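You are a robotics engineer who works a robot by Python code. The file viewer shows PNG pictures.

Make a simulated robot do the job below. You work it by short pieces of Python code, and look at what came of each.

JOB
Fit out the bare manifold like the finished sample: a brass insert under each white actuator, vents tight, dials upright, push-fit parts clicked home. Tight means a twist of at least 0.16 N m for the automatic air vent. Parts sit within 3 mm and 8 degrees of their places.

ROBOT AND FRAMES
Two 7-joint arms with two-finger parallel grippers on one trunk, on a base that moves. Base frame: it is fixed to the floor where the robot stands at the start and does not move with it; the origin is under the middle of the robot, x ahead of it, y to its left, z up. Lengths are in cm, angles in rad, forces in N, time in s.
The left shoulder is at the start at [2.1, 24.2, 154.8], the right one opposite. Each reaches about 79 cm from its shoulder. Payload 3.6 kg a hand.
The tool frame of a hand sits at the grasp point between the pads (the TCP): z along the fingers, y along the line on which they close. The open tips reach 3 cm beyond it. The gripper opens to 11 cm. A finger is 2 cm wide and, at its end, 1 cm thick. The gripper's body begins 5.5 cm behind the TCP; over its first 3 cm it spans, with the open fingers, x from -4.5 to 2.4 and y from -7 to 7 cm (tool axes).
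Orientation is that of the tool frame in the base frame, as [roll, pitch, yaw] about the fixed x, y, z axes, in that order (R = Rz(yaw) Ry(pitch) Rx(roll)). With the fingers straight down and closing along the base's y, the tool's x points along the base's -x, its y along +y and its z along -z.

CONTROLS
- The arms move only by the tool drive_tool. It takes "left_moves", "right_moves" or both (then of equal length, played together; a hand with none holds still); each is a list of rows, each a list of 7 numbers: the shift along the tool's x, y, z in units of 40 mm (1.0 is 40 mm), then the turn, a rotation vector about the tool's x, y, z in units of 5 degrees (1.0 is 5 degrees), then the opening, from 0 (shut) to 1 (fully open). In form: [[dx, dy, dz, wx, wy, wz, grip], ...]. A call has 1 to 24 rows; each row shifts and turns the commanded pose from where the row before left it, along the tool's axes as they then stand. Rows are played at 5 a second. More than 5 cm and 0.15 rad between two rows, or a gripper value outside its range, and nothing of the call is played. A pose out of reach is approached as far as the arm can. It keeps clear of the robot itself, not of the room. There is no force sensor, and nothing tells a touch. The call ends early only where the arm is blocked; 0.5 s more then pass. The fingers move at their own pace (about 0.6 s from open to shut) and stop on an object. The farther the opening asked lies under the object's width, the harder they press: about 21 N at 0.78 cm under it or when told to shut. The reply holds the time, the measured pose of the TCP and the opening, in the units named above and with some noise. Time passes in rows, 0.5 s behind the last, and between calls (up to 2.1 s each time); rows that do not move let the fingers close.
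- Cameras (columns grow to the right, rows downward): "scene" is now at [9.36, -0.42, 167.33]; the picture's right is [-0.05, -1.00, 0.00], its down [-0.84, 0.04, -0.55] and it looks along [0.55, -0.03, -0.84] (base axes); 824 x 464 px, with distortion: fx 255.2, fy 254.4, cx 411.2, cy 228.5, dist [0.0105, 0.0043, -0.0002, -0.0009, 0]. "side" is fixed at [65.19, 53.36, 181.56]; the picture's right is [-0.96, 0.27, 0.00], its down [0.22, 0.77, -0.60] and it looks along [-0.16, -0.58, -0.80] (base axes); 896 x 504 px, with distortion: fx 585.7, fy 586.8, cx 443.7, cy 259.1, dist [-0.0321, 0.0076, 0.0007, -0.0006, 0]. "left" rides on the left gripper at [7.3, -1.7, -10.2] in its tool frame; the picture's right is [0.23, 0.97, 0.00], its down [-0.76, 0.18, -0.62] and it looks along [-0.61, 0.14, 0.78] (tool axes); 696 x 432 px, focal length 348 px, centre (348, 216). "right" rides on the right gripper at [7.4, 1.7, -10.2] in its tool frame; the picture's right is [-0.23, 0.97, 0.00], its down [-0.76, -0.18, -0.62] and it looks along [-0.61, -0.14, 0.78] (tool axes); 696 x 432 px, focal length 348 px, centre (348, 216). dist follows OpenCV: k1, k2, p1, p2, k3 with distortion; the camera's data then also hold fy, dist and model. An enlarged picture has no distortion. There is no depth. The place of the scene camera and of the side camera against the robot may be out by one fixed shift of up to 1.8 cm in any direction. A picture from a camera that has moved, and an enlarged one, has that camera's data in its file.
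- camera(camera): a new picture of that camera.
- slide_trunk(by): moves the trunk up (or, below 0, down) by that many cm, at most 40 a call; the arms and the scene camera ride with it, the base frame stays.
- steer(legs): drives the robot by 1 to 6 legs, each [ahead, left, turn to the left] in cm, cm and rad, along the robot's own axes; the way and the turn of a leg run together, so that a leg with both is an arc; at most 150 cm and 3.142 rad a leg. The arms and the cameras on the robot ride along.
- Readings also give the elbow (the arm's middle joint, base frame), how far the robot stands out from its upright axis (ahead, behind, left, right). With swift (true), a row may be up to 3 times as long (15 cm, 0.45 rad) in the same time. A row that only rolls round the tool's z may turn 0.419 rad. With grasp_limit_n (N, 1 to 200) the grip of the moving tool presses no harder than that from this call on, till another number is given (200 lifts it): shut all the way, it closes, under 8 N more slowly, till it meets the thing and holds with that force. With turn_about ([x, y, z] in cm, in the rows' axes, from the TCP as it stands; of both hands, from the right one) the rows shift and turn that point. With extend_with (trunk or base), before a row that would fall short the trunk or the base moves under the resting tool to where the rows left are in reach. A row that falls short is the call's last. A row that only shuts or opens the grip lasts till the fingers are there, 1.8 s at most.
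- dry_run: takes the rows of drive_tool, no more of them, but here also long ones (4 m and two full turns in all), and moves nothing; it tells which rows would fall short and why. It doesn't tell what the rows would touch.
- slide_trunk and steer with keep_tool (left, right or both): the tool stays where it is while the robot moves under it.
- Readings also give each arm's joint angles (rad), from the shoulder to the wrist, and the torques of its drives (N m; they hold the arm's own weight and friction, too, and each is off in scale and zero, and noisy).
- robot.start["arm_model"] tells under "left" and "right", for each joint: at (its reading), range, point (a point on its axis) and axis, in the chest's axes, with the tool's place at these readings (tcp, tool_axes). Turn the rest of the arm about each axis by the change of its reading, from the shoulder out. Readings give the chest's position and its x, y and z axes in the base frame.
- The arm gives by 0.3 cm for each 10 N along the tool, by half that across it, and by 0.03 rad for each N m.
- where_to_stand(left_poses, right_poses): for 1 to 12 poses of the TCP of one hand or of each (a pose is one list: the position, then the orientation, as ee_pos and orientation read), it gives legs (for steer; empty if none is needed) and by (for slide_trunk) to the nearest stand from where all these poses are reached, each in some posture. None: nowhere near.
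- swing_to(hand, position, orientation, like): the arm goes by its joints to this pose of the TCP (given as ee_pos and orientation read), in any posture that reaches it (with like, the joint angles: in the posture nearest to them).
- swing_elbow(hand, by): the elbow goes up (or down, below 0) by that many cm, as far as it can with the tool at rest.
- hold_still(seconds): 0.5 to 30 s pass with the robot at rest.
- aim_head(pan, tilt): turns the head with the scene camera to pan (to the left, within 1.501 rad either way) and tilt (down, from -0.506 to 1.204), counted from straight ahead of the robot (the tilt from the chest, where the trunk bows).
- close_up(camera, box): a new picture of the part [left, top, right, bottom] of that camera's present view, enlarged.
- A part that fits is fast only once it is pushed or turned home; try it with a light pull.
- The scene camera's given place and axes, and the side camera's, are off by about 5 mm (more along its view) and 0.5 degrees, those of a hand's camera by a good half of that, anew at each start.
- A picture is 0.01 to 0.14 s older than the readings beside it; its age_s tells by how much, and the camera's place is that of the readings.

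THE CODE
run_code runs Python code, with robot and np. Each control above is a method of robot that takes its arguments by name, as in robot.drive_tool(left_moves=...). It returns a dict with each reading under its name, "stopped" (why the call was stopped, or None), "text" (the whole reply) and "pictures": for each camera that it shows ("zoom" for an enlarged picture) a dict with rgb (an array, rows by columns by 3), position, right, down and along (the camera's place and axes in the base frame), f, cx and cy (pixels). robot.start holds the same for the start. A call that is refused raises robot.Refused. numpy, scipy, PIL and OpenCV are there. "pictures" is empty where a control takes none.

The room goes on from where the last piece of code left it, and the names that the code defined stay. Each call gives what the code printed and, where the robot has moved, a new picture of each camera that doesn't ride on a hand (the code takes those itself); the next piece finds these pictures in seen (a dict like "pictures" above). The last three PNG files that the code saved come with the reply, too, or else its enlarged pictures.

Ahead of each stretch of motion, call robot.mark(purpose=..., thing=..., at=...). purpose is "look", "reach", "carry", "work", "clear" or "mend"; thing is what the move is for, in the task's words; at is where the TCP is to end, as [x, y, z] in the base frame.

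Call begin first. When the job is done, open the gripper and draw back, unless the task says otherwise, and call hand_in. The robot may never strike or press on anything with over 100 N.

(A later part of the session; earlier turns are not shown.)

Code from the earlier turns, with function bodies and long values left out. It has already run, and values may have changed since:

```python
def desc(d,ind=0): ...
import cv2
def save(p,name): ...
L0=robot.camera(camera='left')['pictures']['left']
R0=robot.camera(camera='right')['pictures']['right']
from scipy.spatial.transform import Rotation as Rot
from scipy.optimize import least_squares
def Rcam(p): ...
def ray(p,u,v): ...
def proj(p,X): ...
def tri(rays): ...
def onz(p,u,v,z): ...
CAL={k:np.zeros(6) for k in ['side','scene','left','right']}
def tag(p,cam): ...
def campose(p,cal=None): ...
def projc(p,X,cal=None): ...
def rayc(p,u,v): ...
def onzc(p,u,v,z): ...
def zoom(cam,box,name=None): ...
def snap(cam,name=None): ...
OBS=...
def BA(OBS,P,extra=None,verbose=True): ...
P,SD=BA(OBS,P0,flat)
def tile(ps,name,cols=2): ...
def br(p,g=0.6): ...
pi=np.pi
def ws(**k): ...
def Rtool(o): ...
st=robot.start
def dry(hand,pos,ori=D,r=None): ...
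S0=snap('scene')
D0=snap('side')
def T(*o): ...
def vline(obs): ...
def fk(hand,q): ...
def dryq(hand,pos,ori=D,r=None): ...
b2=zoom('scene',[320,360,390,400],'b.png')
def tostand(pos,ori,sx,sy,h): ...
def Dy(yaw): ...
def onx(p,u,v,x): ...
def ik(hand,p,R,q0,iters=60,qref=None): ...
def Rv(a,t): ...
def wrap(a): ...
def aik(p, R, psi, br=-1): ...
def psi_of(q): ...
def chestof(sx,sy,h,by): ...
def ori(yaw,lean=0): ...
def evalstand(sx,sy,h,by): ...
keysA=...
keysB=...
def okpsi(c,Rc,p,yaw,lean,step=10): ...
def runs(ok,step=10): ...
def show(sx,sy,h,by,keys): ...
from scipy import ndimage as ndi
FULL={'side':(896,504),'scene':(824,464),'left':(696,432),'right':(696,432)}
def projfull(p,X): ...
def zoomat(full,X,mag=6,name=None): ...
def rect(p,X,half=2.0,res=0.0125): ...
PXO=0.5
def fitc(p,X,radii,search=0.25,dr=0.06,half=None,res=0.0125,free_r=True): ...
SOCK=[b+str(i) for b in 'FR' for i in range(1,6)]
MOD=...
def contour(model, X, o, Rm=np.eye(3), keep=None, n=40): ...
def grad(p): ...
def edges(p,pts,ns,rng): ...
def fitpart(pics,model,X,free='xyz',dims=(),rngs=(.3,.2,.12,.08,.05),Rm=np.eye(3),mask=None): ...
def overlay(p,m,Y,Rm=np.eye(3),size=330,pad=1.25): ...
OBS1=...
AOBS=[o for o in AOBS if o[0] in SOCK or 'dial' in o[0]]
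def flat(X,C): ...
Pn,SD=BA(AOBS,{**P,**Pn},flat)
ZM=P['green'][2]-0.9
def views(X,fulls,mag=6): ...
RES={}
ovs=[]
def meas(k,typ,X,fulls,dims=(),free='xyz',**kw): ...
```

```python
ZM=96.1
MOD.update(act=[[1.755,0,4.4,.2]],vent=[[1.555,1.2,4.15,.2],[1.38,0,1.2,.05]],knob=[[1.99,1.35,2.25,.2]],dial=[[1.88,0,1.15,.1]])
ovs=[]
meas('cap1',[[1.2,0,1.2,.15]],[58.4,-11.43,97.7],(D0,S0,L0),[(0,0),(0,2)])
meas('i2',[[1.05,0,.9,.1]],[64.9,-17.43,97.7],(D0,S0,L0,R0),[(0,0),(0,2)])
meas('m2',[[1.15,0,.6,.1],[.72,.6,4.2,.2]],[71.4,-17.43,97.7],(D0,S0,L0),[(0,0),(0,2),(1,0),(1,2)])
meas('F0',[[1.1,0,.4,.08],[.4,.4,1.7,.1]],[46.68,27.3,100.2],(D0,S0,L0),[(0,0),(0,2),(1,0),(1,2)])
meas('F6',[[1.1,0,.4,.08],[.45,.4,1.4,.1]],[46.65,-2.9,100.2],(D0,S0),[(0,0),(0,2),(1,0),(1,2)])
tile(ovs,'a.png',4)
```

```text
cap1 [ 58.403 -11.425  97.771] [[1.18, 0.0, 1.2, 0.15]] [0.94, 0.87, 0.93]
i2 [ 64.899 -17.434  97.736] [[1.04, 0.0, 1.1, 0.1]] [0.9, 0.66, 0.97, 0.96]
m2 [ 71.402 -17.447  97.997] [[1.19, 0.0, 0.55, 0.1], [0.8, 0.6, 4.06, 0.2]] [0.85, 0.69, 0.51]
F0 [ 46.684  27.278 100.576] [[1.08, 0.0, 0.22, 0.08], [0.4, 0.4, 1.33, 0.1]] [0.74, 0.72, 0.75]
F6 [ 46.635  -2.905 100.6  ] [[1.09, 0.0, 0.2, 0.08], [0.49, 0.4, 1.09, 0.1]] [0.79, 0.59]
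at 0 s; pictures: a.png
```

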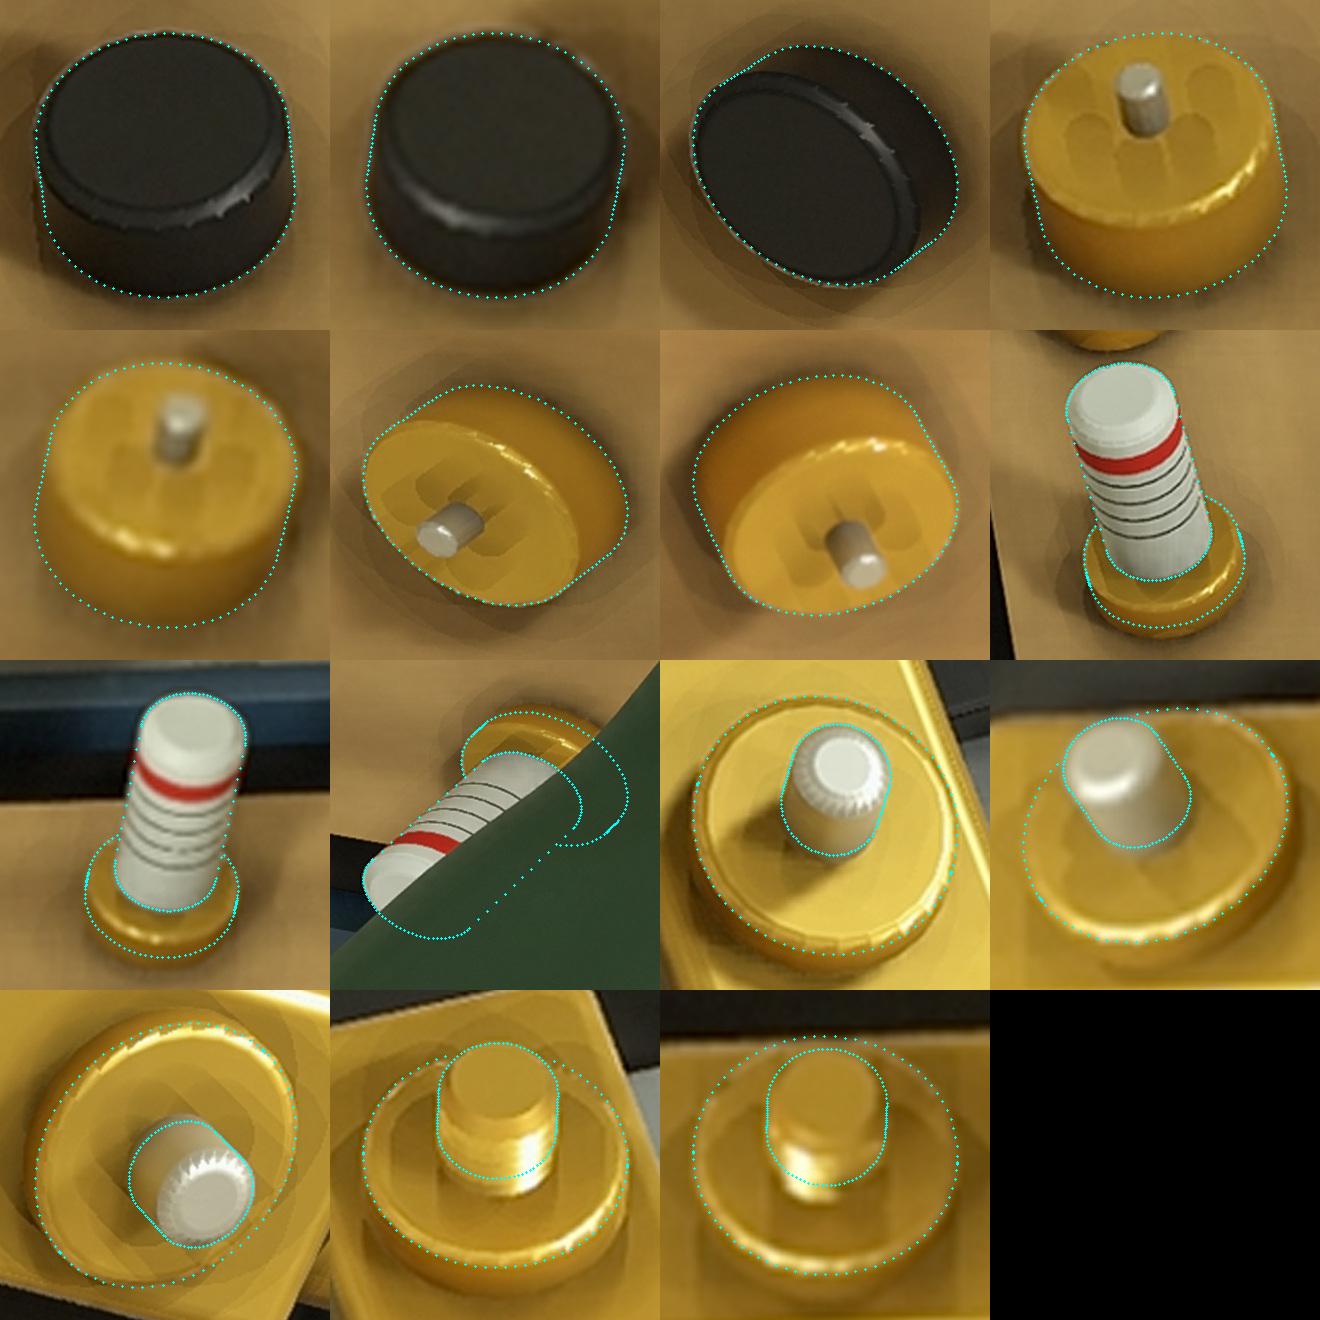

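```python
MOD.update(cap=[[1.18,0,1.22,.15]],ins=[[1.04,0,1.1,.1]],meter=[[1.19,0,.75,.1],[.8,.75,4.32,.2]],spin=[[.4,0,1.2,.1]],stud=[[.49,0,1.0,.1]])
ZT=97.74;ovs=[]
SO=P['SdialR']-P['R1']; print(SO)
def S(k,dz): return np.r_[P[k][:2]+SO[:2],106.7+dz]
P['F0']=np.array([46.684,27.28,100.7]);P['R0']=P['F0']+(P['R1']-P['F1']);P['F6']=np.array([46.635,-2.905,100.7]);P['R6']=P['F6']+(P['R5']-P['F5'])
meas('SactR5','act',S('R5',-.8),(D0,S0,L0))
meas('SventR','vent',S('R6',-1),(D0,S0))
meas('Sblue','knob',S('R0',-.9),(D0,L0))
meas('ScapR','cap',S('R4',0),(D0,S0,L0))
meas('Sgreen','ring',S('F5',.75),(D0,S0,L0))
meas('SmF5',[[.8,1.7,4.32,.2]],S('F5',0),(D0,S0))
tile(ovs,'a.png',4);ovs=[]
for k,t,X,f in [('actB','act',[55.0,26.75,ZM],(D0,S0,L0)),('actC','act',[36.5,-26.7,ZM],(S0,D0)),('ventA','vent',[55.45,14.5,ZM],(D0,S0,L0)),('ventB','vent',[46.14,-12.48,ZM],(D0,S0,R0)),('blue','knob',[55.1,-1.85,ZM],(D0,S0,L0,R0)),('red','knob',[45.06,-26.47,ZM],(D0,S0,R0)),
   ('i1','ins',[64.9,-11.43,ZT],(S0,)),('i3','ins',[71.4,-29.44,ZT],(S0,D0,L0)),('m1','meter',[71.4,-11.44,ZT],(S0,D0)),('m2','meter',[71.4,-17.44,ZT],(S0,D0)),('m3','meter',[71.4,-23.44,ZT],(S0,D0,L0)),('cap2','cap',[64.9,-23.44,ZT],(S0,D0,L0,R0)),('R0','spin',P['R0'],(S0,D0)),('R6','stud',P['R6'],(S0,D0)),('F0','spin',P['F0'],(S0,D0,L0)),('F6','stud',P['F6'],(S0,D0))]:
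    meas(k,t,X,f,free='xyz' if len(f)>1 else 'xy')
tile([cv2.resize(o,(200,200),interpolation=cv2.INTER_AREA) for o in ovs],'b.png',7)
```

```text
[26.489 -0.039  6.263]
SactR5 [ 64.733   2.064 105.579] [[1.76, 0.0, 4.4, 0.2]] [1.0, 0.78, 1.0]
SventR [ 64.734  -2.931 105.721] [[1.56, 1.2, 4.15, 0.2], [1.38, 0.0, 1.2, 0.05]] [0.51, 0.58]
Sblue [ 64.756  27.253 105.685] [[1.99, 1.35, 2.25, 0.2]] [0.49, 0.57]
ScapR [ 64.738   7.064 106.738] [[1.18, 0.0, 1.22, 0.15]] [0.96, 0.33, 0.72]
Sgreen [ 73.138   2.057 107.549] [[1.5, 0.0, 0.9, 0.08]] [0.77, 0.58, 0.82]
SmF5 [ 73.125   2.054 106.57 ] [[0.8, 1.7, 4.32, 0.2]] [0.59, 0.47]
actB [55.013 26.914 96.074] [[1.76, 0.0, 4.4, 0.2]] [0.91, 0.86, 0.98]
actC [ 36.516 -26.62   96.083] [[1.76, 0.0, 4.4, 0.2]] [0.73, 0.71]
ventA [55.617 14.5   96.152] [[1.56, 1.2, 4.15, 0.2], [1.38, 0.0, 1.2, 0.05]] [0.84, 0.82, 0.92]
ventB [ 46.131 -12.477  96.115] [[1.56, 1.2, 4.15, 0.2], [1.38, 0.0, 1.2, 0.05]] [0.66, 0.75, 0.84]
blue [55.14  -1.918 96.065] [[1.99, 1.35, 2.25, 0.2]] [0.73, 0.69, 0.72, 0.5]
red [ 45.062 -26.473  96.104] [[1.99, 1.35, 2.25, 0.2]] [0.75, 0.76, 0.68]
i1 [ 64.902 -11.447  97.74 ] [[1.04, 0.0, 1.1, 0.1]] [0.57]
i3 [ 71.395 -29.451  97.613] [[1.04, 0.0, 1.1, 0.1]] [0.6, 0.54, 0.53]
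m1 [ 71.415 -11.453  97.754] [[1.19, 0.0, 0.75, 0.1], [0.8, 0.75, 4.32, 0.2]] [0.6, 0.62]
m2 [ 71.4   -17.449  97.742] [[1.19, 0.0, 0.75, 0.1], [0.8, 0.75, 4.32, 0.2]] [0.53, 0.73]
m3 [ 71.395 -23.443  97.749] [[1.19, 0.0, 0.75, 0.1], [0.8, 0.75, 4.32, 0.2]] [0.45, 0.68, 0.78]
cap2 [ 64.881 -23.431  97.767] [[1.18, 0.0, 1.22, 0.15]] [0.86, 0.89, 0.89, 0.68]
R0 [ 38.273  27.282 100.739] [[0.4, 0.0, 1.2, 0.1]] [0.72, 0.89]
R6 [ 38.249  -2.899 100.717] [[0.49, 0.0, 1.0, 0.1]] [0.3, 0.66]
F0 [ 46.682  27.283 100.733] [[0.4, 0.0, 1.2, 0.1]] [0.8, 0.58, 0.81]
F6 [ 46.652  -2.868 100.799] [[0.49, 0.0, 1.0, 0.1]] [0.33, 0.54]
at 0 s; pictures: a.png, b.png
```

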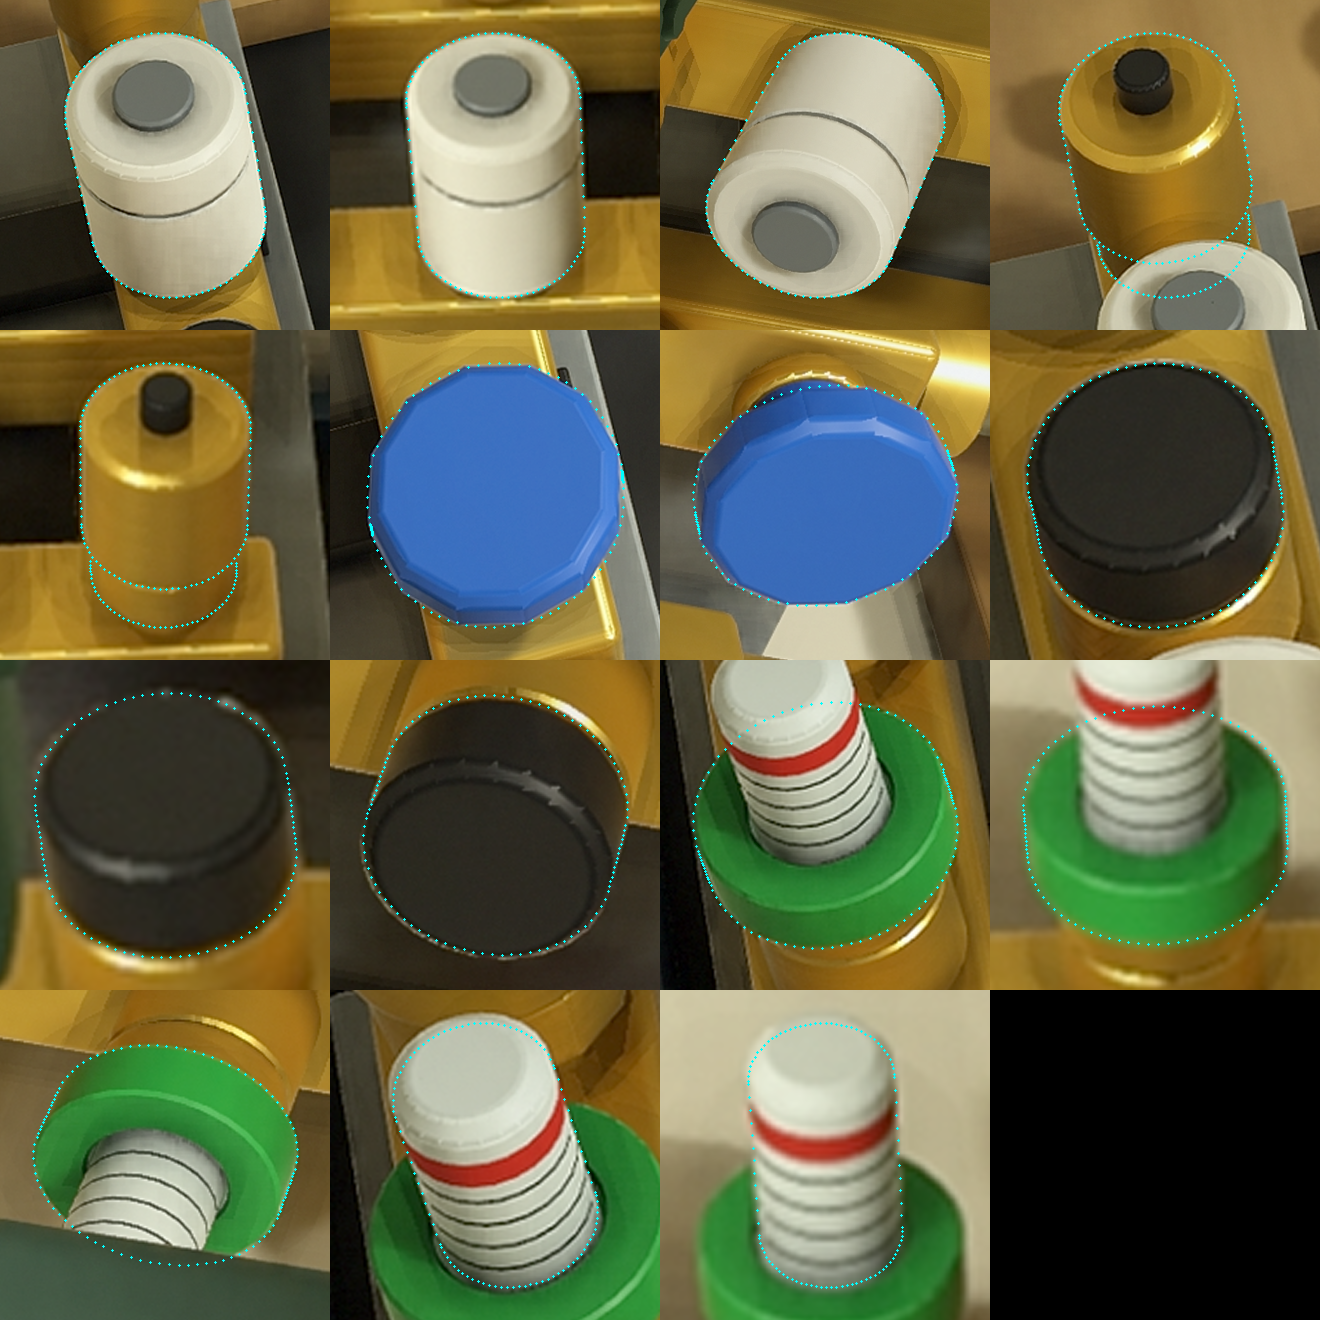

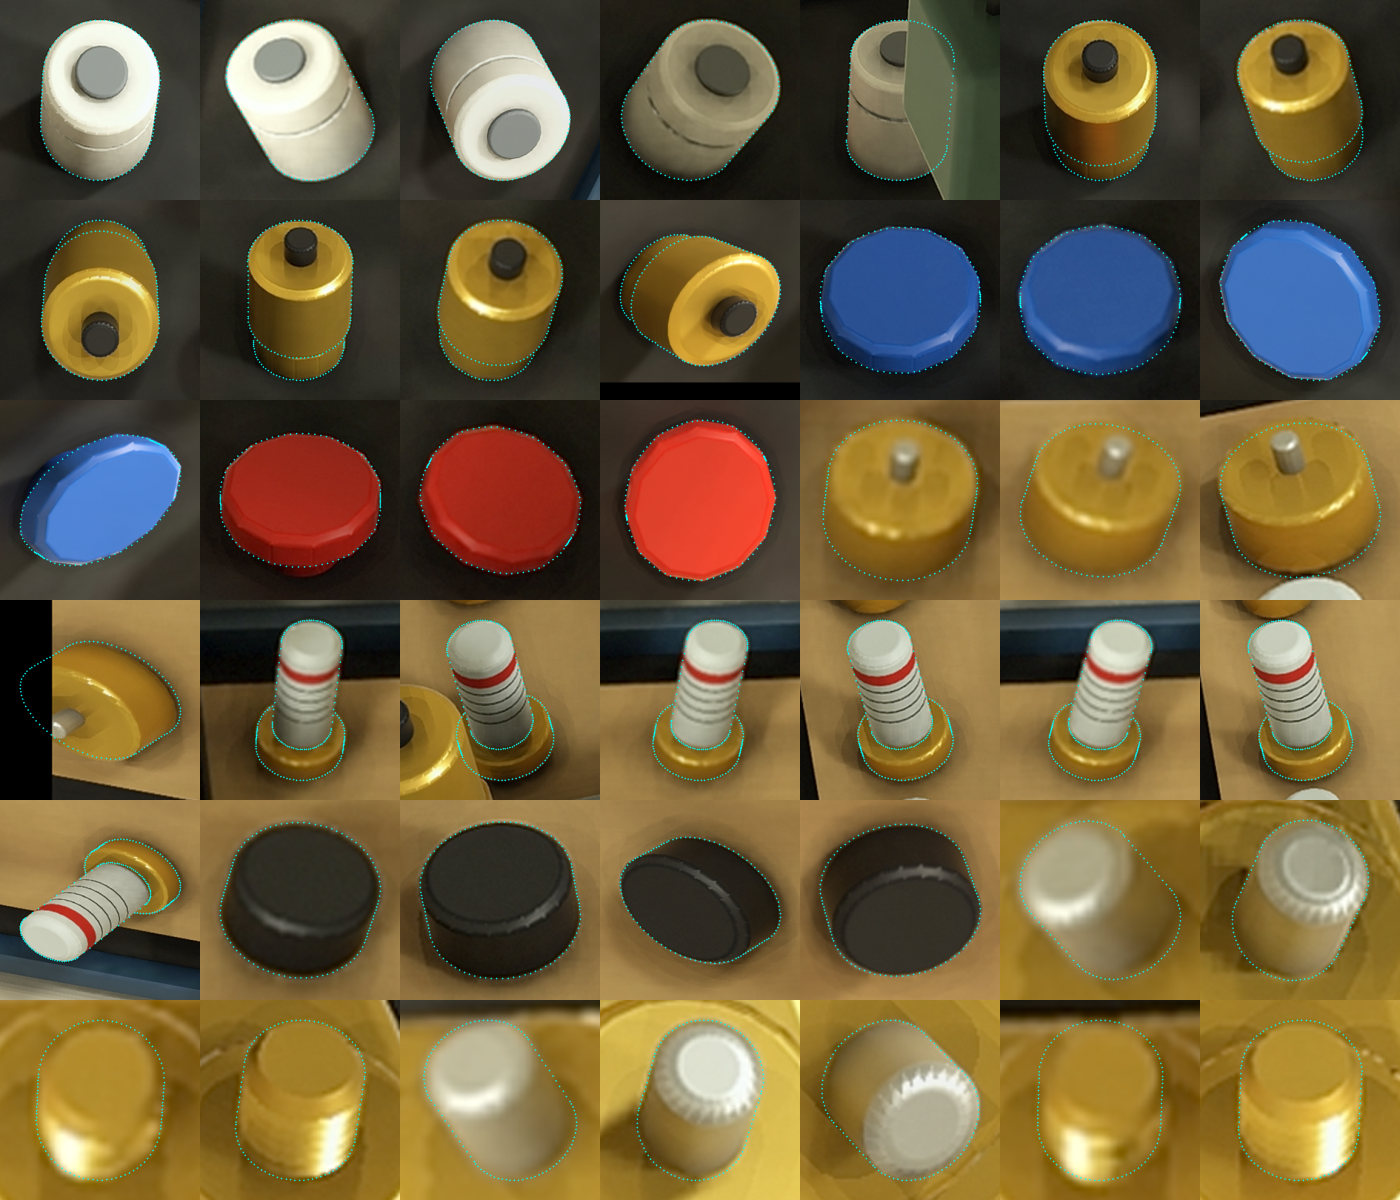

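```python
W={k:P[k].copy() for k in SOCK}
for k in ('R0','F0'): W[k]=np.r_[RES[k]['X'][:2],100.7]
W['F6']=np.array([46.642,-2.905,100.7]);W['R6']=np.array([38.245,-2.9,100.7])
for k in ('actA','actB','actC','ventA','ventB','blue','red'): W[k]=np.r_[RES[k]['X'][:2],ZM]
for k in ('green','yellow','purple','orange'): W[k]=np.r_[P[k][:2],ZM]
for k in ('cap1','cap2','i1','i2','i3','m1','m2','m3'): W[k]=np.r_[RES[k]['X'][:2],ZT]
for k in ('dial1','dial2'): W[k]=np.r_[P[k][:2],ZT]
for k in W: print(k,W[k],end='; ')
CAL0={k:v.copy() for k,v in CAL.items()};P1=dict(P)
robot.mark(purpose='reach',thing='dial',at=[55,8,120])
r=robot.steer(legs=[[3.6,5.4,0.65]]);print(r['text'])
Rn=snap('right','a.png')
```

```text
F1 [ 46.671  22.087 101.695]; F2 [ 46.661  17.087 101.695]; F3 [ 46.654  12.087 101.695]; F4 [ 46.648   7.088 101.695]; F5 [ 46.641   2.087 101.695]; R1 [ 38.273  22.095 101.695]; R2 [ 38.268  17.097 101.695]; R3 [ 38.259  12.096 101.695]; R4 [ 38.247   7.101 101.695]; R5 [ 38.244   2.095 101.695]; R0 [ 38.273  27.282 100.7  ]; F0 [ 46.682  27.283 100.7  ]; F6 [ 46.642  -2.905 100.7  ]; R6 [ 38.245  -2.9   100.7  ]; actA [55.311  7.35  96.1  ]; actB [55.013 26.914 96.1  ]; actC [ 36.516 -26.62   96.1  ]; ventA [55.617 14.5   96.1  ]; ventB [ 46.131 -12.477  96.1  ]; blue [55.14  -1.918 96.1  ]; red [ 45.062 -26.473  96.1  ]; green [ 50.26  -18.773  96.1  ]; yellow [ 51.718 -28.496  96.1  ]; purple [ 37.167 -13.382  96.1  ]; orange [56.679 19.591 96.1  ]; cap1 [ 58.403 -11.425  97.74 ]; cap2 [ 64.881 -23.431  97.74 ]; i1 [ 64.902 -11.447  97.74 ]; i2 [ 64.899 -17.434  97.74 ]; i3 [ 71.395 -29.451  97.74 ]; m1 [ 71.415 -11.453  97.74 ]; m2 [ 71.4   -17.449  97.74 ]; m3 [ 71.395 -23.443  97.74 ]; dial1 [ 58.401 -17.43   97.74 ]; dial2 [ 64.879 -29.412  97.74 ]; time_s: 6.5
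left_ee_pos: [33.74, 40.41, 130.76]
left_orientation: [-3.141, -0.002, -2.579]
left_grip_width: 11.01
left_joint angles: [1.243, 0.485, -1.267, 1.625, 2.025, -2.14, 1.813]
left_joint torques: [17.52, 1.41, 10.49, 1.21, 0.01, -0.05, 0.08]
left_elbow: [7.44, 51.75, 146.05]
right_ee_pos: [53.71, 3.05, 119.96]
right_orientation: [-3.141, 0.001, -2.579]
right_grip_width: 11.02
right_joint angles: [0.449, -0.182, 0.363, 1.7, 0.892, -2.806, 0.815]
right_joint torques: [12.66, 0.03, -1.63, 5.35, 0.21, 0.04, 0.01]
right_elbow: [27.42, -1.62, 128.36]
trunk travel left (down, up): [-66.1, 10.2]
robot x, y, heading: [1.6, 4.83, 0.564]
stands out: [51.4, 32.1, 43.4, 36.8]
chest position: [1.77, 5.44, 154.96]
chest axes: [[0.8452, 0.5345, -0.0028], [-0.5345, 0.8452, 0.0], [0.0024, 0.0015, 1.0]]
head pan, tilt: [-0.052, 0.993]
stopped in leg 1: the robot was blocked (the scanner: something stands in the base's way); the commanded pose is now the measured one
at 6 s; pictures: scene, side, a.png
```

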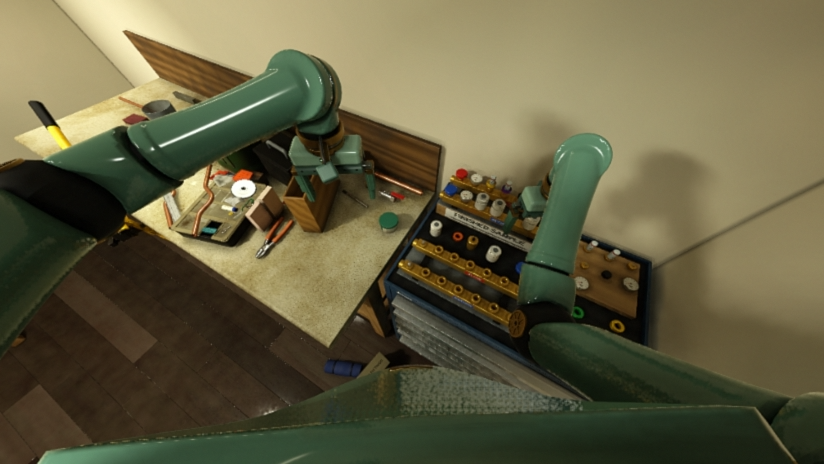

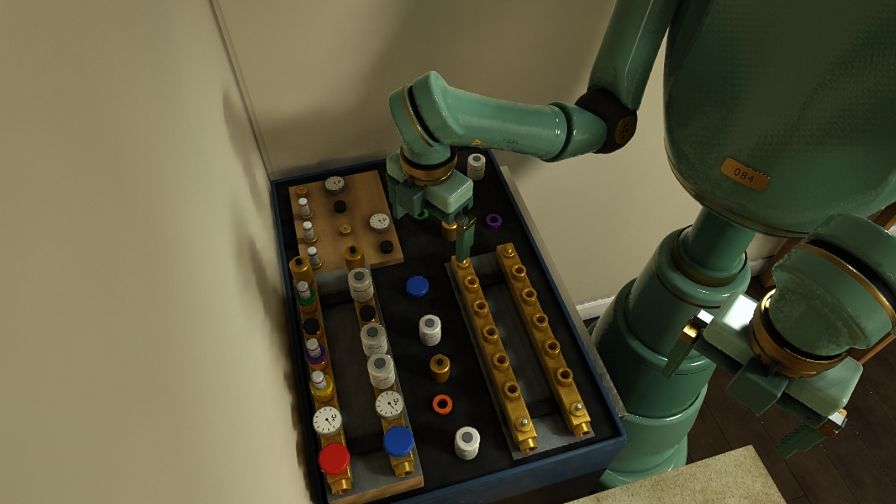

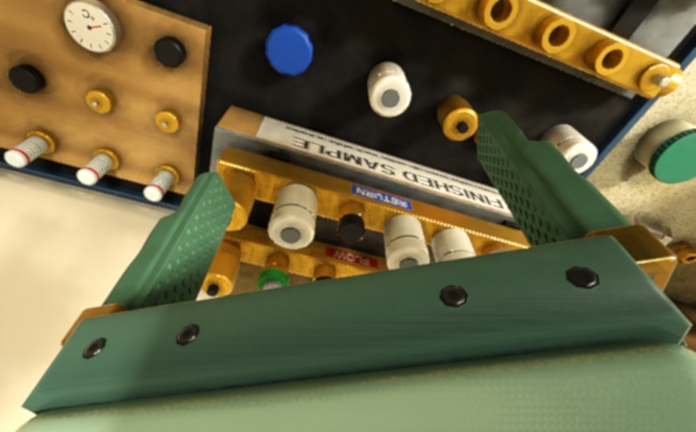

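```python
cur=r
S1=snap('scene');D1=snap('side')
fz=zoom('scene',[300,330,437,407],'a.png')
print('board corner before',onzc(b2,240,223,0),onzc(b2,240,223,2),onzc(b2,222,287,2),onzc(b2,335,239,2))
for s in [(1.75,5.4,.564,-10),(1.75,5.4,.564,-14),(1.75,5.4,.564,-18)]: show(*s,keysA)
for s in [(1.75,5.4,.564,-14),(1.75,5.4,.564,-8),(1.75,5.4,.564,-3)]: show(*s,keysB)
def toolpose(r,hand='right'): return np.array(r[hand+'_ee_pos']),Rtool(r[hand+'_orientation'])
def mount(r,p):
    t,R=toolpose(r,p['cam']);return R.T@(np.array(p['position'])-t),np.degrees(Rot.from_matrix(R.T@Rcam(p)).as_rotvec())
print(mount(st,R0),mount(cur,Rn));L1=snap('left');print(mount(st,L0),mount(cur,L1))
```

```text
board corner before [21.343 40.197  0.   ] [21.216 39.724  2.   ] [18.586 40.31   2.   ] [20.323 35.054  2.   ]
(1.75, 5.4, 0.564, -10) [ 17.3 -13.3 144.8] i3:59[[-20, 150]] m3:57[[-20, 140]] dial2:56[[-20, 50], [140, 140]] dial1:46[[-20, 40]] cap1:45[[-20, -10], [10, 50], [120, 120]] R5:32[[40, 120]] R1:45[[10, 130]] F1:50[[-10, 130]]
(1.75, 5.4, 0.564, -14) [ 17.7 -13.1 140.8] i3:57[[-20, 60], [140, 140]] m3:55[[-20, 60], [120, 130]] dial2:54[[-20, 40]] dial1:44[[-20, -20], [20, 40], [140, 160]] cap1:43[[40, 50], [130, 150]] R5:29[[50, 120]] R1:43[[40, 130]] F1:48[[-10, 130]]
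(1.75, 5.4, 0.564, -18) [ 18.2 -12.8 136.8] i3:55[[-20, 40]] m3:53[[-20, 50]] dial2:53[[-20, 30]] dial1:42[[40, 40], [140, 160]] cap1:41[[50, 50], [130, 150]] R5:27[] R1:41[[50, 140]] F1:47[[30, 130]]
(1.75, 5.4, 0.564, -14) [ 17.7 -13.1 140.8] actC:31[[20, 40]] purple:24[] yel:44[[-20, 30], [170, 170]] red:37[[-20, -20], [10, 30]] R6:27[] R0:48[[0, 130]] F0:52[[0, 130]] actB:58[[-10, 130]] F5:34[[50, 120]]
(1.75, 5.4, 0.564, -8) [ 17.1 -13.5 146.9] actC:36[[20, 40]] purple:28[[20, 30]] yel:47[[-20, 40]] red:42[[-20, 40]] R6:31[[20, 40], [100, 110]] R0:51[[0, 130]] F0:55[[0, 130]] actB:61[] F5:37[[40, 120]]
(1.75, 5.4, 0.564, -3) [ 16.6 -13.8 151.9] actC:40[[20, 50]] purple:32[[10, 30]] yel:51[[-20, 40]] red:45[[-20, 40]] R6:35[[10, 40], [100, 120]] R0:54[[0, 130]] F0:58[[0, 130]] actB:64[] F5:40[[0, 120]]
(array([  7.41 ,   1.721, -10.268]), array([-27.355, -34.507,  98.75 ])) (array([  7.313,   1.692, -10.148]), array([-27.347, -34.34 ,  98.726]))
(array([  7.239,  -1.74 , -10.406]), array([-32.512, -25.686,  73.756])) (array([  7.44 ,  -1.723, -10.274]), array([-32.672, -25.84 ,  73.728]))
at 6 s; pictures: a.png
```

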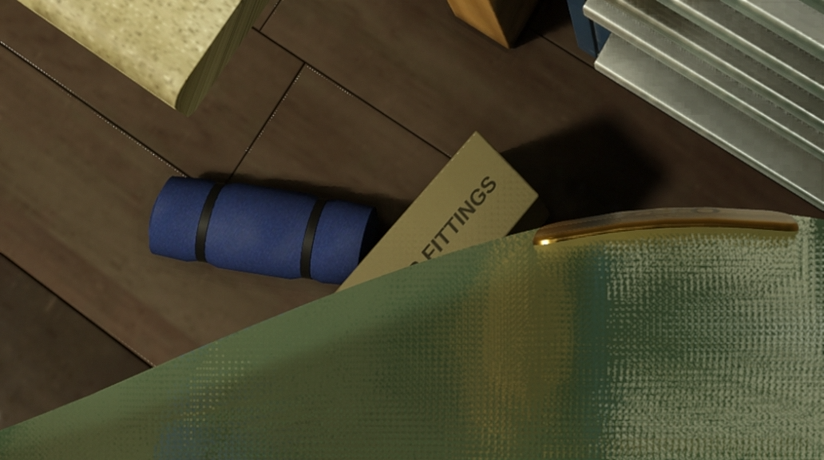

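```python
print('box corner',T((b2,240,223),(fz,475,131)))
print(np.linalg.norm(L0['position']-R0['position']),np.linalg.norm(L1['position']-Rn['position']),L0['position']-R0['position'],L1['position']-Rn['position'])
# a picture with an own (solved) pose
def posed(p,o,R):
    q=dict(p);q.update(position=np.array(o),right=R[:,0],down=R[:,1],along=R[:,2],cam='free');return q
CAL['free']=np.zeros(6)
CIRC={k:(W[k],[.733,1.195]) for k in SOCK}
for k in ('green','yellow','purple','orange'): CIRC[k]=(P[k],[.837,1.503])
for k in ('dial1','dial2','SdialR'): CIRC[k]=(P[k],[.17])
PARTS={k:(W[k],t) for k,t in dict(actA='act',actB='act',actC='act',ventA='vent',ventB='vent',blue='knob',red='knob',cap1='cap',cap2='cap',i1='ins',i2='ins',i3='ins',m1='meter',m2='meter',m3='meter').items()}
PARTS['SactR5']=(RES['SactR5']['X'],'act');PARTS['ScapR']=(RES['ScapR']['X'],'cap')
def zoomp(full,o,R,X,span=5.0):
    # enlarged picture round X for a camera with solved pose (o,R)
    c=(np.array(X)-o)@R;cam=full['cam'];Wd,H=FULL[cam]
    if c[2]<=1: return None
    u,v=projfull(posed(full,o,R),X)[0]
    if not(8<=u<Wd-8 and 8<=v<H-8): return None
    mag=float(np.clip(H/(span*full['f']/c[2]*1.3),1.5,6));w,h=Wd/mag,H/mag;l=min(max(u-w/2,0),Wd-w);t=min(max(v-h/2,0),H-h)
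    return zoom(cam,[l,t,l+w,t+h])
def pnp(full,o,R,keys=None,search=.5,verbose=True,sp=.5,sr=.01,name=None):
    keys=keys or list(CIRC)+list(PARTS);Z={}
    for k in keys:
        X=CIRC[k][0] if k in CIRC else PARTS[k][0]+[0,0,MOD[PARTS[k][1]][0][2]/2]
        z=zoomp(full,o,R,X)
        if z is not None: Z[k]=z
    o0,R0_=o.copy(),R.copy()
    for it,(s,rngs) in enumerate(((search,(search,.25,.12,.06)),(.1,(.1,.05)))):
        obs=[];ovs=[]
        for k,z in Z.items():
            q=posed(z,o,R)
            if k in CIRC:
                f=fitc(q,CIRC[k][0],CIRC[k][1],search=s,half=max(CIRC[k][1])+s+.3)
                if f and f['inl']>.55 and np.abs(f['r']-CIRC[k][1]).max()<.04: obs.append((k,CIRC[k][0],q,f['uv'],1.0));ovs.append(cv2.resize(f['ov'],(200,200)))
            else:
                X,t=PARTS[k];f=fitpart([q],MOD[t],X,'xy',rngs=rngs);dz=np.array([0,0,MOD[t][0][2]/2])
                if f['inl'][0]>.5: obs.append((k,X+dz,q,projc(q,f['X']+dz)[0],.5));ovs.append(cv2.resize(f['ov'][0],(200,200)))
        if not obs: print('no features');return o,R,[]
        def res(x):
            oo=o0+x[:3];RR=Rot.from_rotvec(x[3:]).as_matrix()@R0_;out=[]
            for k,X,q,uv,w in obs:
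                c=(X-oo)@RR;out+=list((c[:2]-c[2]*(uv-[q['cx'],q['cy']])/q['f'])/.01*w)
            return np.r_[out,x[:3]/sp,x[3:]/sr]
        so=least_squares(res,np.r_[o-o0,Rot.from_matrix(R@R0_.T).as_rotvec()],loss='soft_l1',f_scale=2)
        o=o0+so.x[:3];R=Rot.from_rotvec(so.x[3:]).as_matrix()@R0_
    sd=np.sqrt(np.diag(np.linalg.inv(so.jac.T@so.jac)))
    if verbose: print('pnp',[ob[0] for ob in obs],'rms %.2f'%np.sqrt((so.fun[:-6]**2).mean()),'d',so.x[:3],np.degrees(so.x[3:]),'sd',sd[:3],np.degrees(sd[3:]))
    if name: tile(ovs,name,6)
    return o,R,obs
o1,R1_,obs=pnp(Rn,*campose(Rn),search=.8,sp=1,name='a.png')
print(o1,Rn['position'])
```

```text
box corner (array([20.377, 37.477, 11.513]), [0.23075836189220222, 0.23075836189219318])
40.45586854833301 40.45950815321413 [ 3.13 38.8  11.02] [-18.23  34.42  10.95]
pnp ['F1', 'F2', 'F3', 'dial1', 'actA', 'actB', 'ventA', 'blue', 'cap1', 'cap2', 'i1', 'i2', 'm1', 'm2', 'm3', 'SactR5', 'ScapR'] rms 0.46 d [-0.024  0.009  0.187] [-0.07   0.07  -0.127] sd [0.037 0.025 0.015] [0.039 0.068 0.014]
[ 46.486   0.477 130.328] [ 46.61   0.58 130.1 ]
at 6 s; pictures: a.png
```

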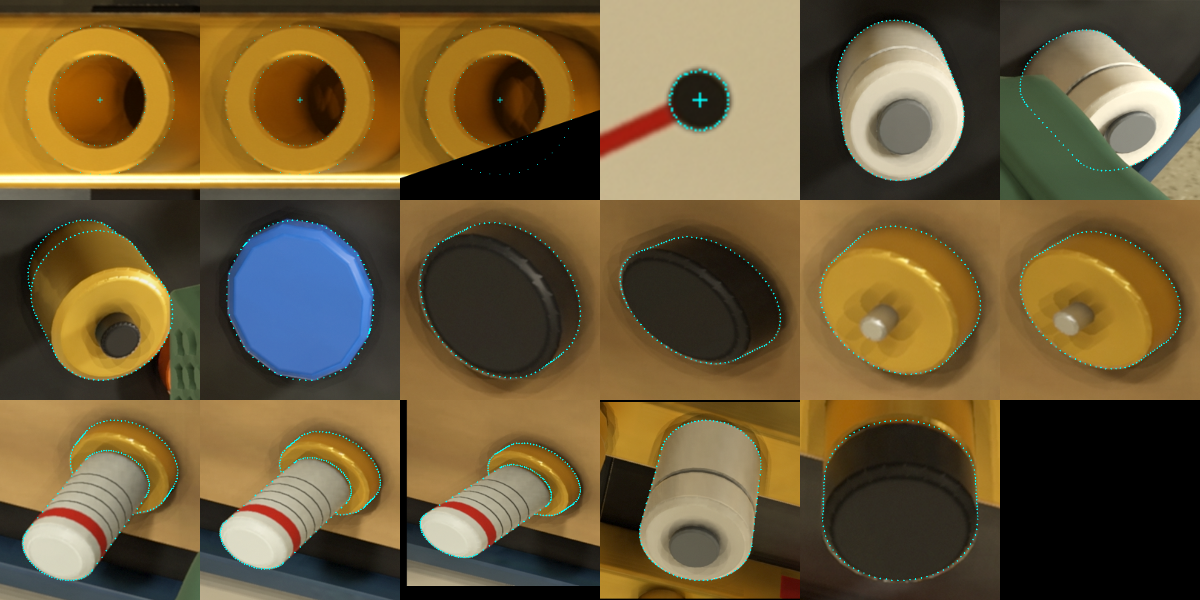

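```python
Mr=Rot.from_matrix([Rtool(st['right_orientation']).T@Rcam(R0),Rtool(cur['right_orientation']).T@Rcam(Rn)]).mean().as_matrix()
Mt=np.array([7.38,1.7,-10.2])
pz=[zoom('right',[130,160,246,232]),zoom('right',[445,100,561,172]),zoom('right',[140,215,256,287]),zoom('right',[460,165,576,237])]
def padlines(a,hw):
    L=[];t=np.linspace(0,1,25)[:,None]
    for s in (-1,1):
        y=s*hw;f=.05
        L.append((s,np.array([-a+.15,y,3.0])*(1-t)+np.array([a-.15,y,3.0])*t,np.array([0,-s*.7,.7])))   # tip edge of the inner face
        L.append((s,np.array([-a,y,2.8])*(1-t)+np.array([-a,y,.3])*t,np.array([-.7,-s*.7,0])))   # back edge
        L.append((s,np.array([a,y+s*.1,3.0])*(1-t)+np.array([a,y+s*.26,3.0])*t,np.array([.7,0,.7])))   # tip edge of the front face
    return L
def showpads(Mt,Mr,a,hw,name):
    ims=[]
    for z in pz:
        q=posed(z,Mt,Mr);im=br(z,.7).copy()
        for s,pts,n in padlines(a,hw):
            for uv in projc(q,pts): cv2.circle(im,(int(uv[0]),int(uv[1])),1,(255,0,255),-1)
        ims.append(im)
    tile(ims,name)
showpads(Mt,Mr,1.0,5.5,'a.png')
```

```text
at 6 s; pictures: a.png
```

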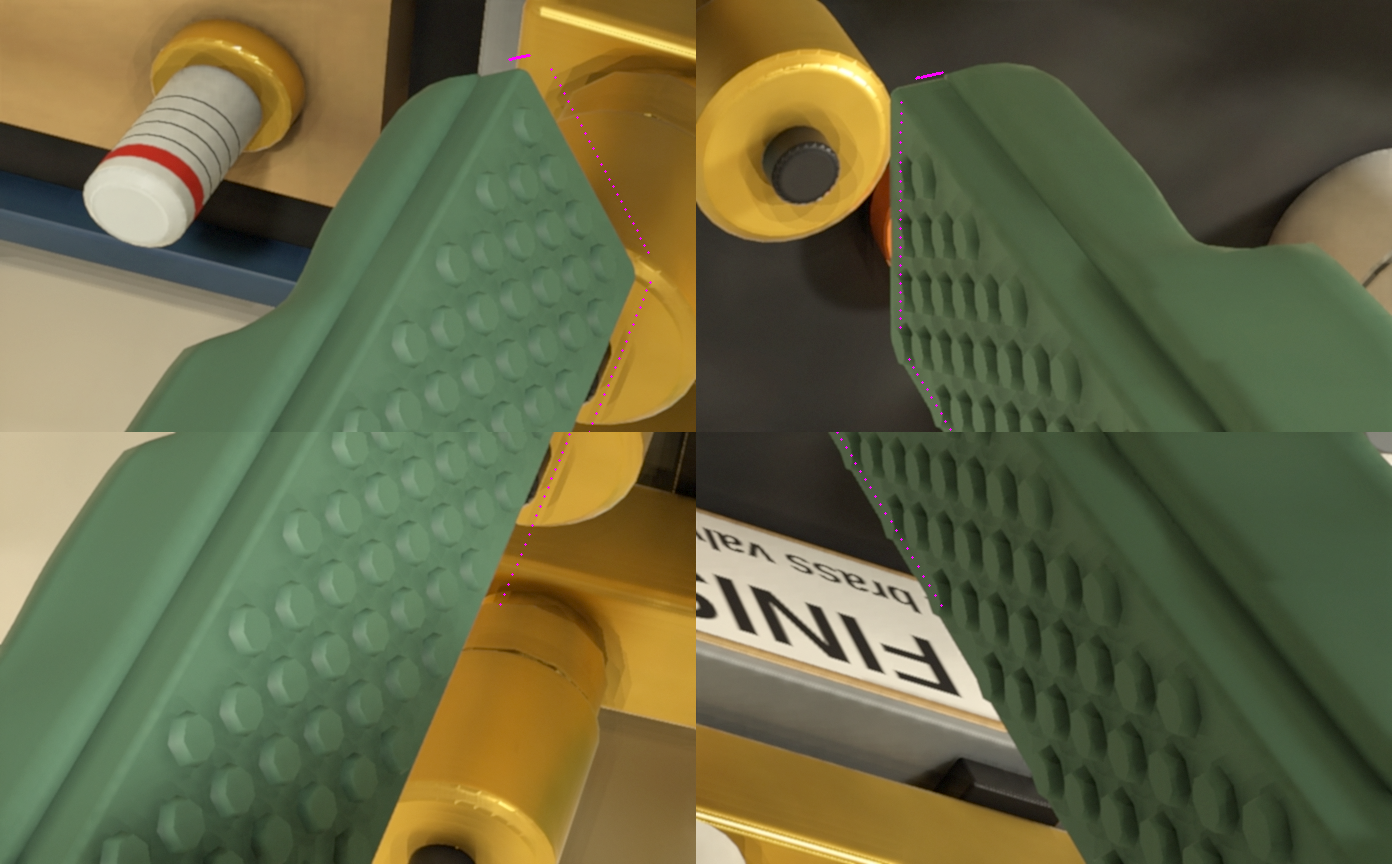

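```python
def padfit(Mr_,hw0=5.55,shw=.03,sa_=.02):
    x=np.r_[7.38,1.7,-10.2,.98,hw0,0,0,0]
    for rng in (.25,.15,.08,.05):
        E=[]
        for z in pz:
            q=posed(z,x[:3],Mr_@Rot.from_rotvec(x[5:]).as_matrix())
            for li,(s,pts,n) in enumerate(padlines(x[3],x[4])):
                uv=projc(q,pts)
                d=uv[-1]-uv[0];d/=np.linalg.norm(d);n2=np.array([-d[1],d[0]])
                ins=(uv[:,0]>25)&(uv[:,0]<670)&(uv[:,1]>25)&(uv[:,1]<407)
                if ins.sum()<3: continue
                o=x[:3];nn=np.cross(pts[-1]-pts[0],pts[0]-o);nn/=np.linalg.norm(nn)
                e=edges(q,pts,np.tile(nn,(len(pts),1)),rng);E.append((z,li,e[0],e[1],e[2]*ins,e[3]))
        def res(x):
            L=padlines(x[3],x[4]);out=[]
            for z,li,uv,n2,w,sc in E:
                out.append(((projc(posed(z,x[:3],Mr_@Rot.from_rotvec(x[5:]).as_matrix()),L[li][1])-uv)*n2).sum(1)/sc*w/.03)
            return np.concatenate(out+[(x[:3]-[7.38,1.7,-10.2])/.25,[(x[3]-.98)/sa_,(x[4]-hw0)/shw],x[5:]/.003])
        so=least_squares(res,x,loss='soft_l1');x=so.x
    print(x[:5],np.degrees(x[5:]),np.sqrt(np.diag(np.linalg.inv(so.jac.T@so.jac)))[:5]);return x
x=padfit(Mr);MT=x[:3].copy();MR=Mr@Rot.from_rotvec(x[5:]).as_matrix();showpads(MT,MR,x[3],x[4],'a.png')
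def toolfromcam(o,R):
    Rt=R@MR.T;return o-Rt@MT,Rt
t,Rt=toolfromcam(o1,R1_);print(t,Rot.from_matrix(Rt).as_euler('xyz'),cur['right_ee_pos'],cur['right_orientation'])
o_,R_,_=pnp(dict(Rn),o1,R1_,search=.2)
```

```text
[  7.412   1.818 -10.22    0.971   5.551] [ 0.023 -0.034  0.221] [0.052 0.044 0.071 0.007 0.028]
[ 53.707   2.856 120.087] [-3.14  -0.003 -2.58 ] [53.71, 3.05, 119.96] [-3.141, 0.001, -2.579]
pnp ['F1', 'F2', 'F3', 'dial1', 'actA', 'actB', 'ventA', 'blue', 'cap1', 'cap2', 'i1', 'i2', 'm1', 'm2', 'm3', 'SactR5', 'ScapR'] rms 0.48 d [0.002 0.002 0.001] [-0.003  0.005  0.001] sd [0.037 0.025 0.015] [0.039 0.068 0.014]
at 6 s; pictures: a.png
```

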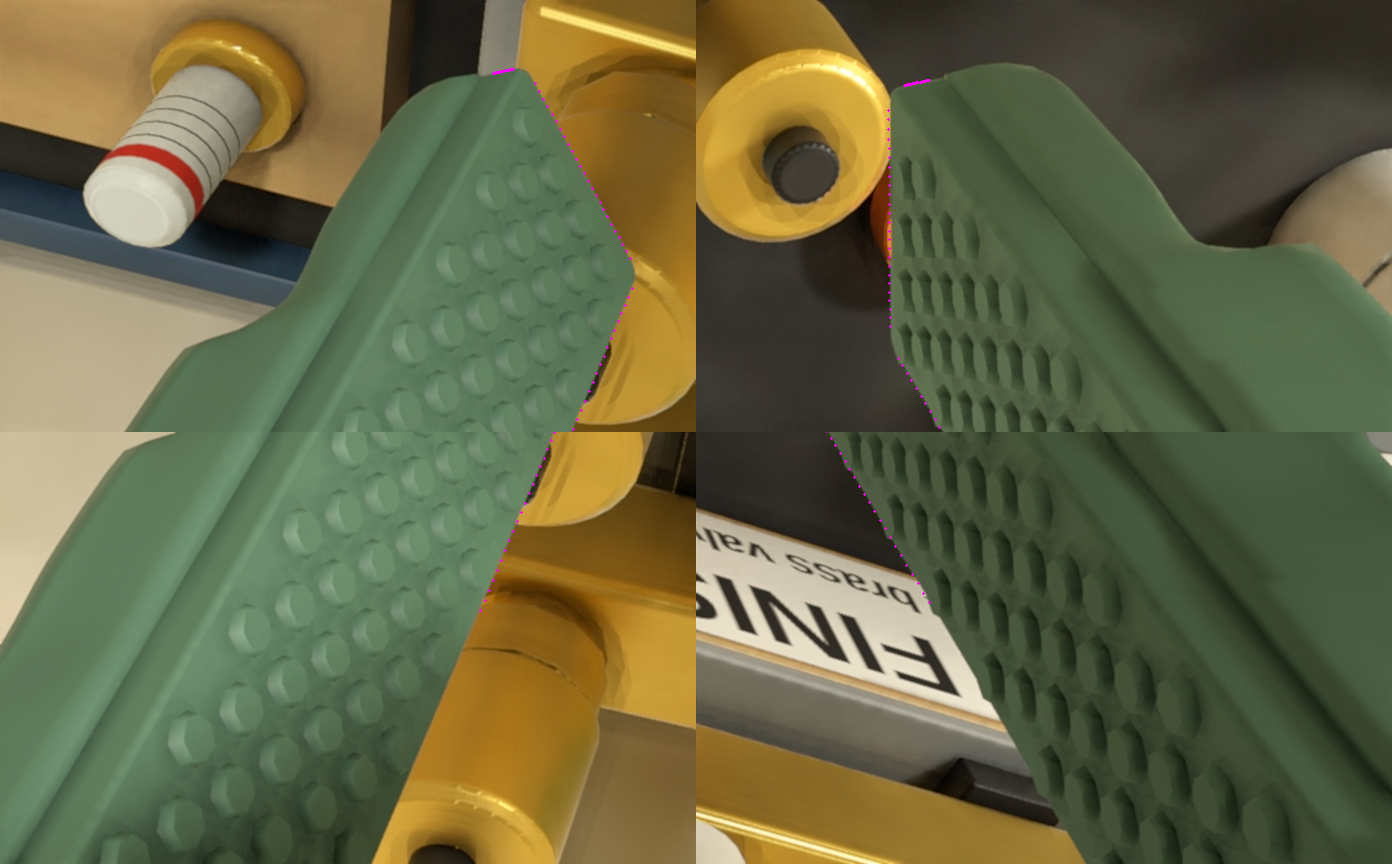

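```python
LOG=[]
def locate(keys=None,name=None,search=.35,verbose=True,full=None):
    global HP,HO,HR,TP,TR
    HP=snap('right');Rt=Rcam(HP)@Mr.T;t=np.array(HP['position'])-Rt@np.array([7.38,1.7,-10.2])+GOFF
    o,R,obs=pnp(HP,t+Rt@MT,Rt@MR,keys,search=search,verbose=verbose,sp=.12,sr=.003,name=name)
    HO,HR=o,R;TP,TR=toolfromcam(o,R)
    LOG.append(dict(cam=(np.array(HP['position']),Rcam(HP)),pnp=(o,R),n=len(obs),read=toolpose(cur),q=cur['right_joint angles']))
    print('tool by camera',TP,'tilt',np.degrees(TR[:2,2]),'yaw %.4f'%yawof(TR),'| reading',cur['right_ee_pos'],'diff',TP-cur['right_ee_pos'])
    if full: save(HP,full)
    return obs
def yawof(R): return np.arctan2(-R[0,1],R[1,1])
def stat(r):
    print('t',r['time_s'],'pos',r['right_ee_pos'],'ori',r['right_orientation'],'w',r['right_grip_width'],'elbow',r['right_elbow'],'psi %.0f'%np.degrees(psi_of(np.array(r['right_joint angles']))),'\n  q',r['right_joint angles'],'tau',r['right_joint torques'],'chest',r['chest position'],'stopped',r['stopped'])
GOFF=np.array([0,-.1,.05])
robot.mark(purpose='reach',thing='dial',at=[53.7,3,109])
cur=robot.slide_trunk(by=-11);print(cur['text']);stat(cur)
locate(full='a.png');
```

```text
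time_s: 8.4
left_ee_pos: [33.69, 40.34, 119.82]
left_orientation: [-3.141, 0.0, -2.576]
left_grip_width: 11.01
left_joint angles: [1.525, 0.52, -1.642, 1.648, 2.063, -1.777, 1.684]
left_joint torques: [16.92, -0.44, 11.24, -0.14, -0.08, 0.06, 0.04]
left_elbow: [7.93, 53.36, 141.85]
right_ee_pos: [53.67, 3.02, 108.92]
right_orientation: [-3.141, 0.001, -2.579]
right_grip_width: 11.02
right_joint angles: [0.456, -0.195, 0.372, 1.723, 0.899, -2.831, 0.822]
right_joint torques: [12.19, 0.31, -1.92, 5.38, 0.19, 0.14, -0.01]
right_elbow: [27.0, -0.92, 117.11]
trunk travel left (down, up): [-55.1, 21.2]
robot x, y, heading: [1.6, 4.83, 0.564]
stands out: [51.3, 32.1, 43.6, 36.8]
chest position: [2.12, 5.58, 143.81]
chest axes: [[0.8451, 0.5345, -0.0148], [-0.5345, 0.8452, 0.0], [0.0125, 0.0079, 0.9999]]
head pan, tilt: [-0.052, 0.993]
t 8.4 pos [53.67, 3.02, 108.92] ori [-3.141, 0.001, -2.579] w 11.02 elbow [27.0, -0.92, 117.11] psi -20 
  q [0.456, -0.195, 0.372, 1.723, 0.899, -2.831, 0.822] tau [12.19, 0.31, -1.92, 5.38, 0.19, 0.14, -0.01] chest [2.12, 5.58, 143.81] stopped None
pnp ['F2', 'F3', 'actA', 'actB', 'ventA', 'blue', 'cap1', 'i1', 'm1', 'm2'] rms 0.60 d [-0.08  -0.262  0.077] [-0.17   0.118 -0.089] sd [0.026 0.024 0.018] [0.047 0.069 0.025]
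tool by camera [ 53.647   2.864 109.178] tilt [-0.032 -0.126] yaw 0.5612 | reading [53.67, 3.02, 108.92] diff [-0.023 -0.156  0.258]
at 8 s; pictures: scene, side, a.png
```

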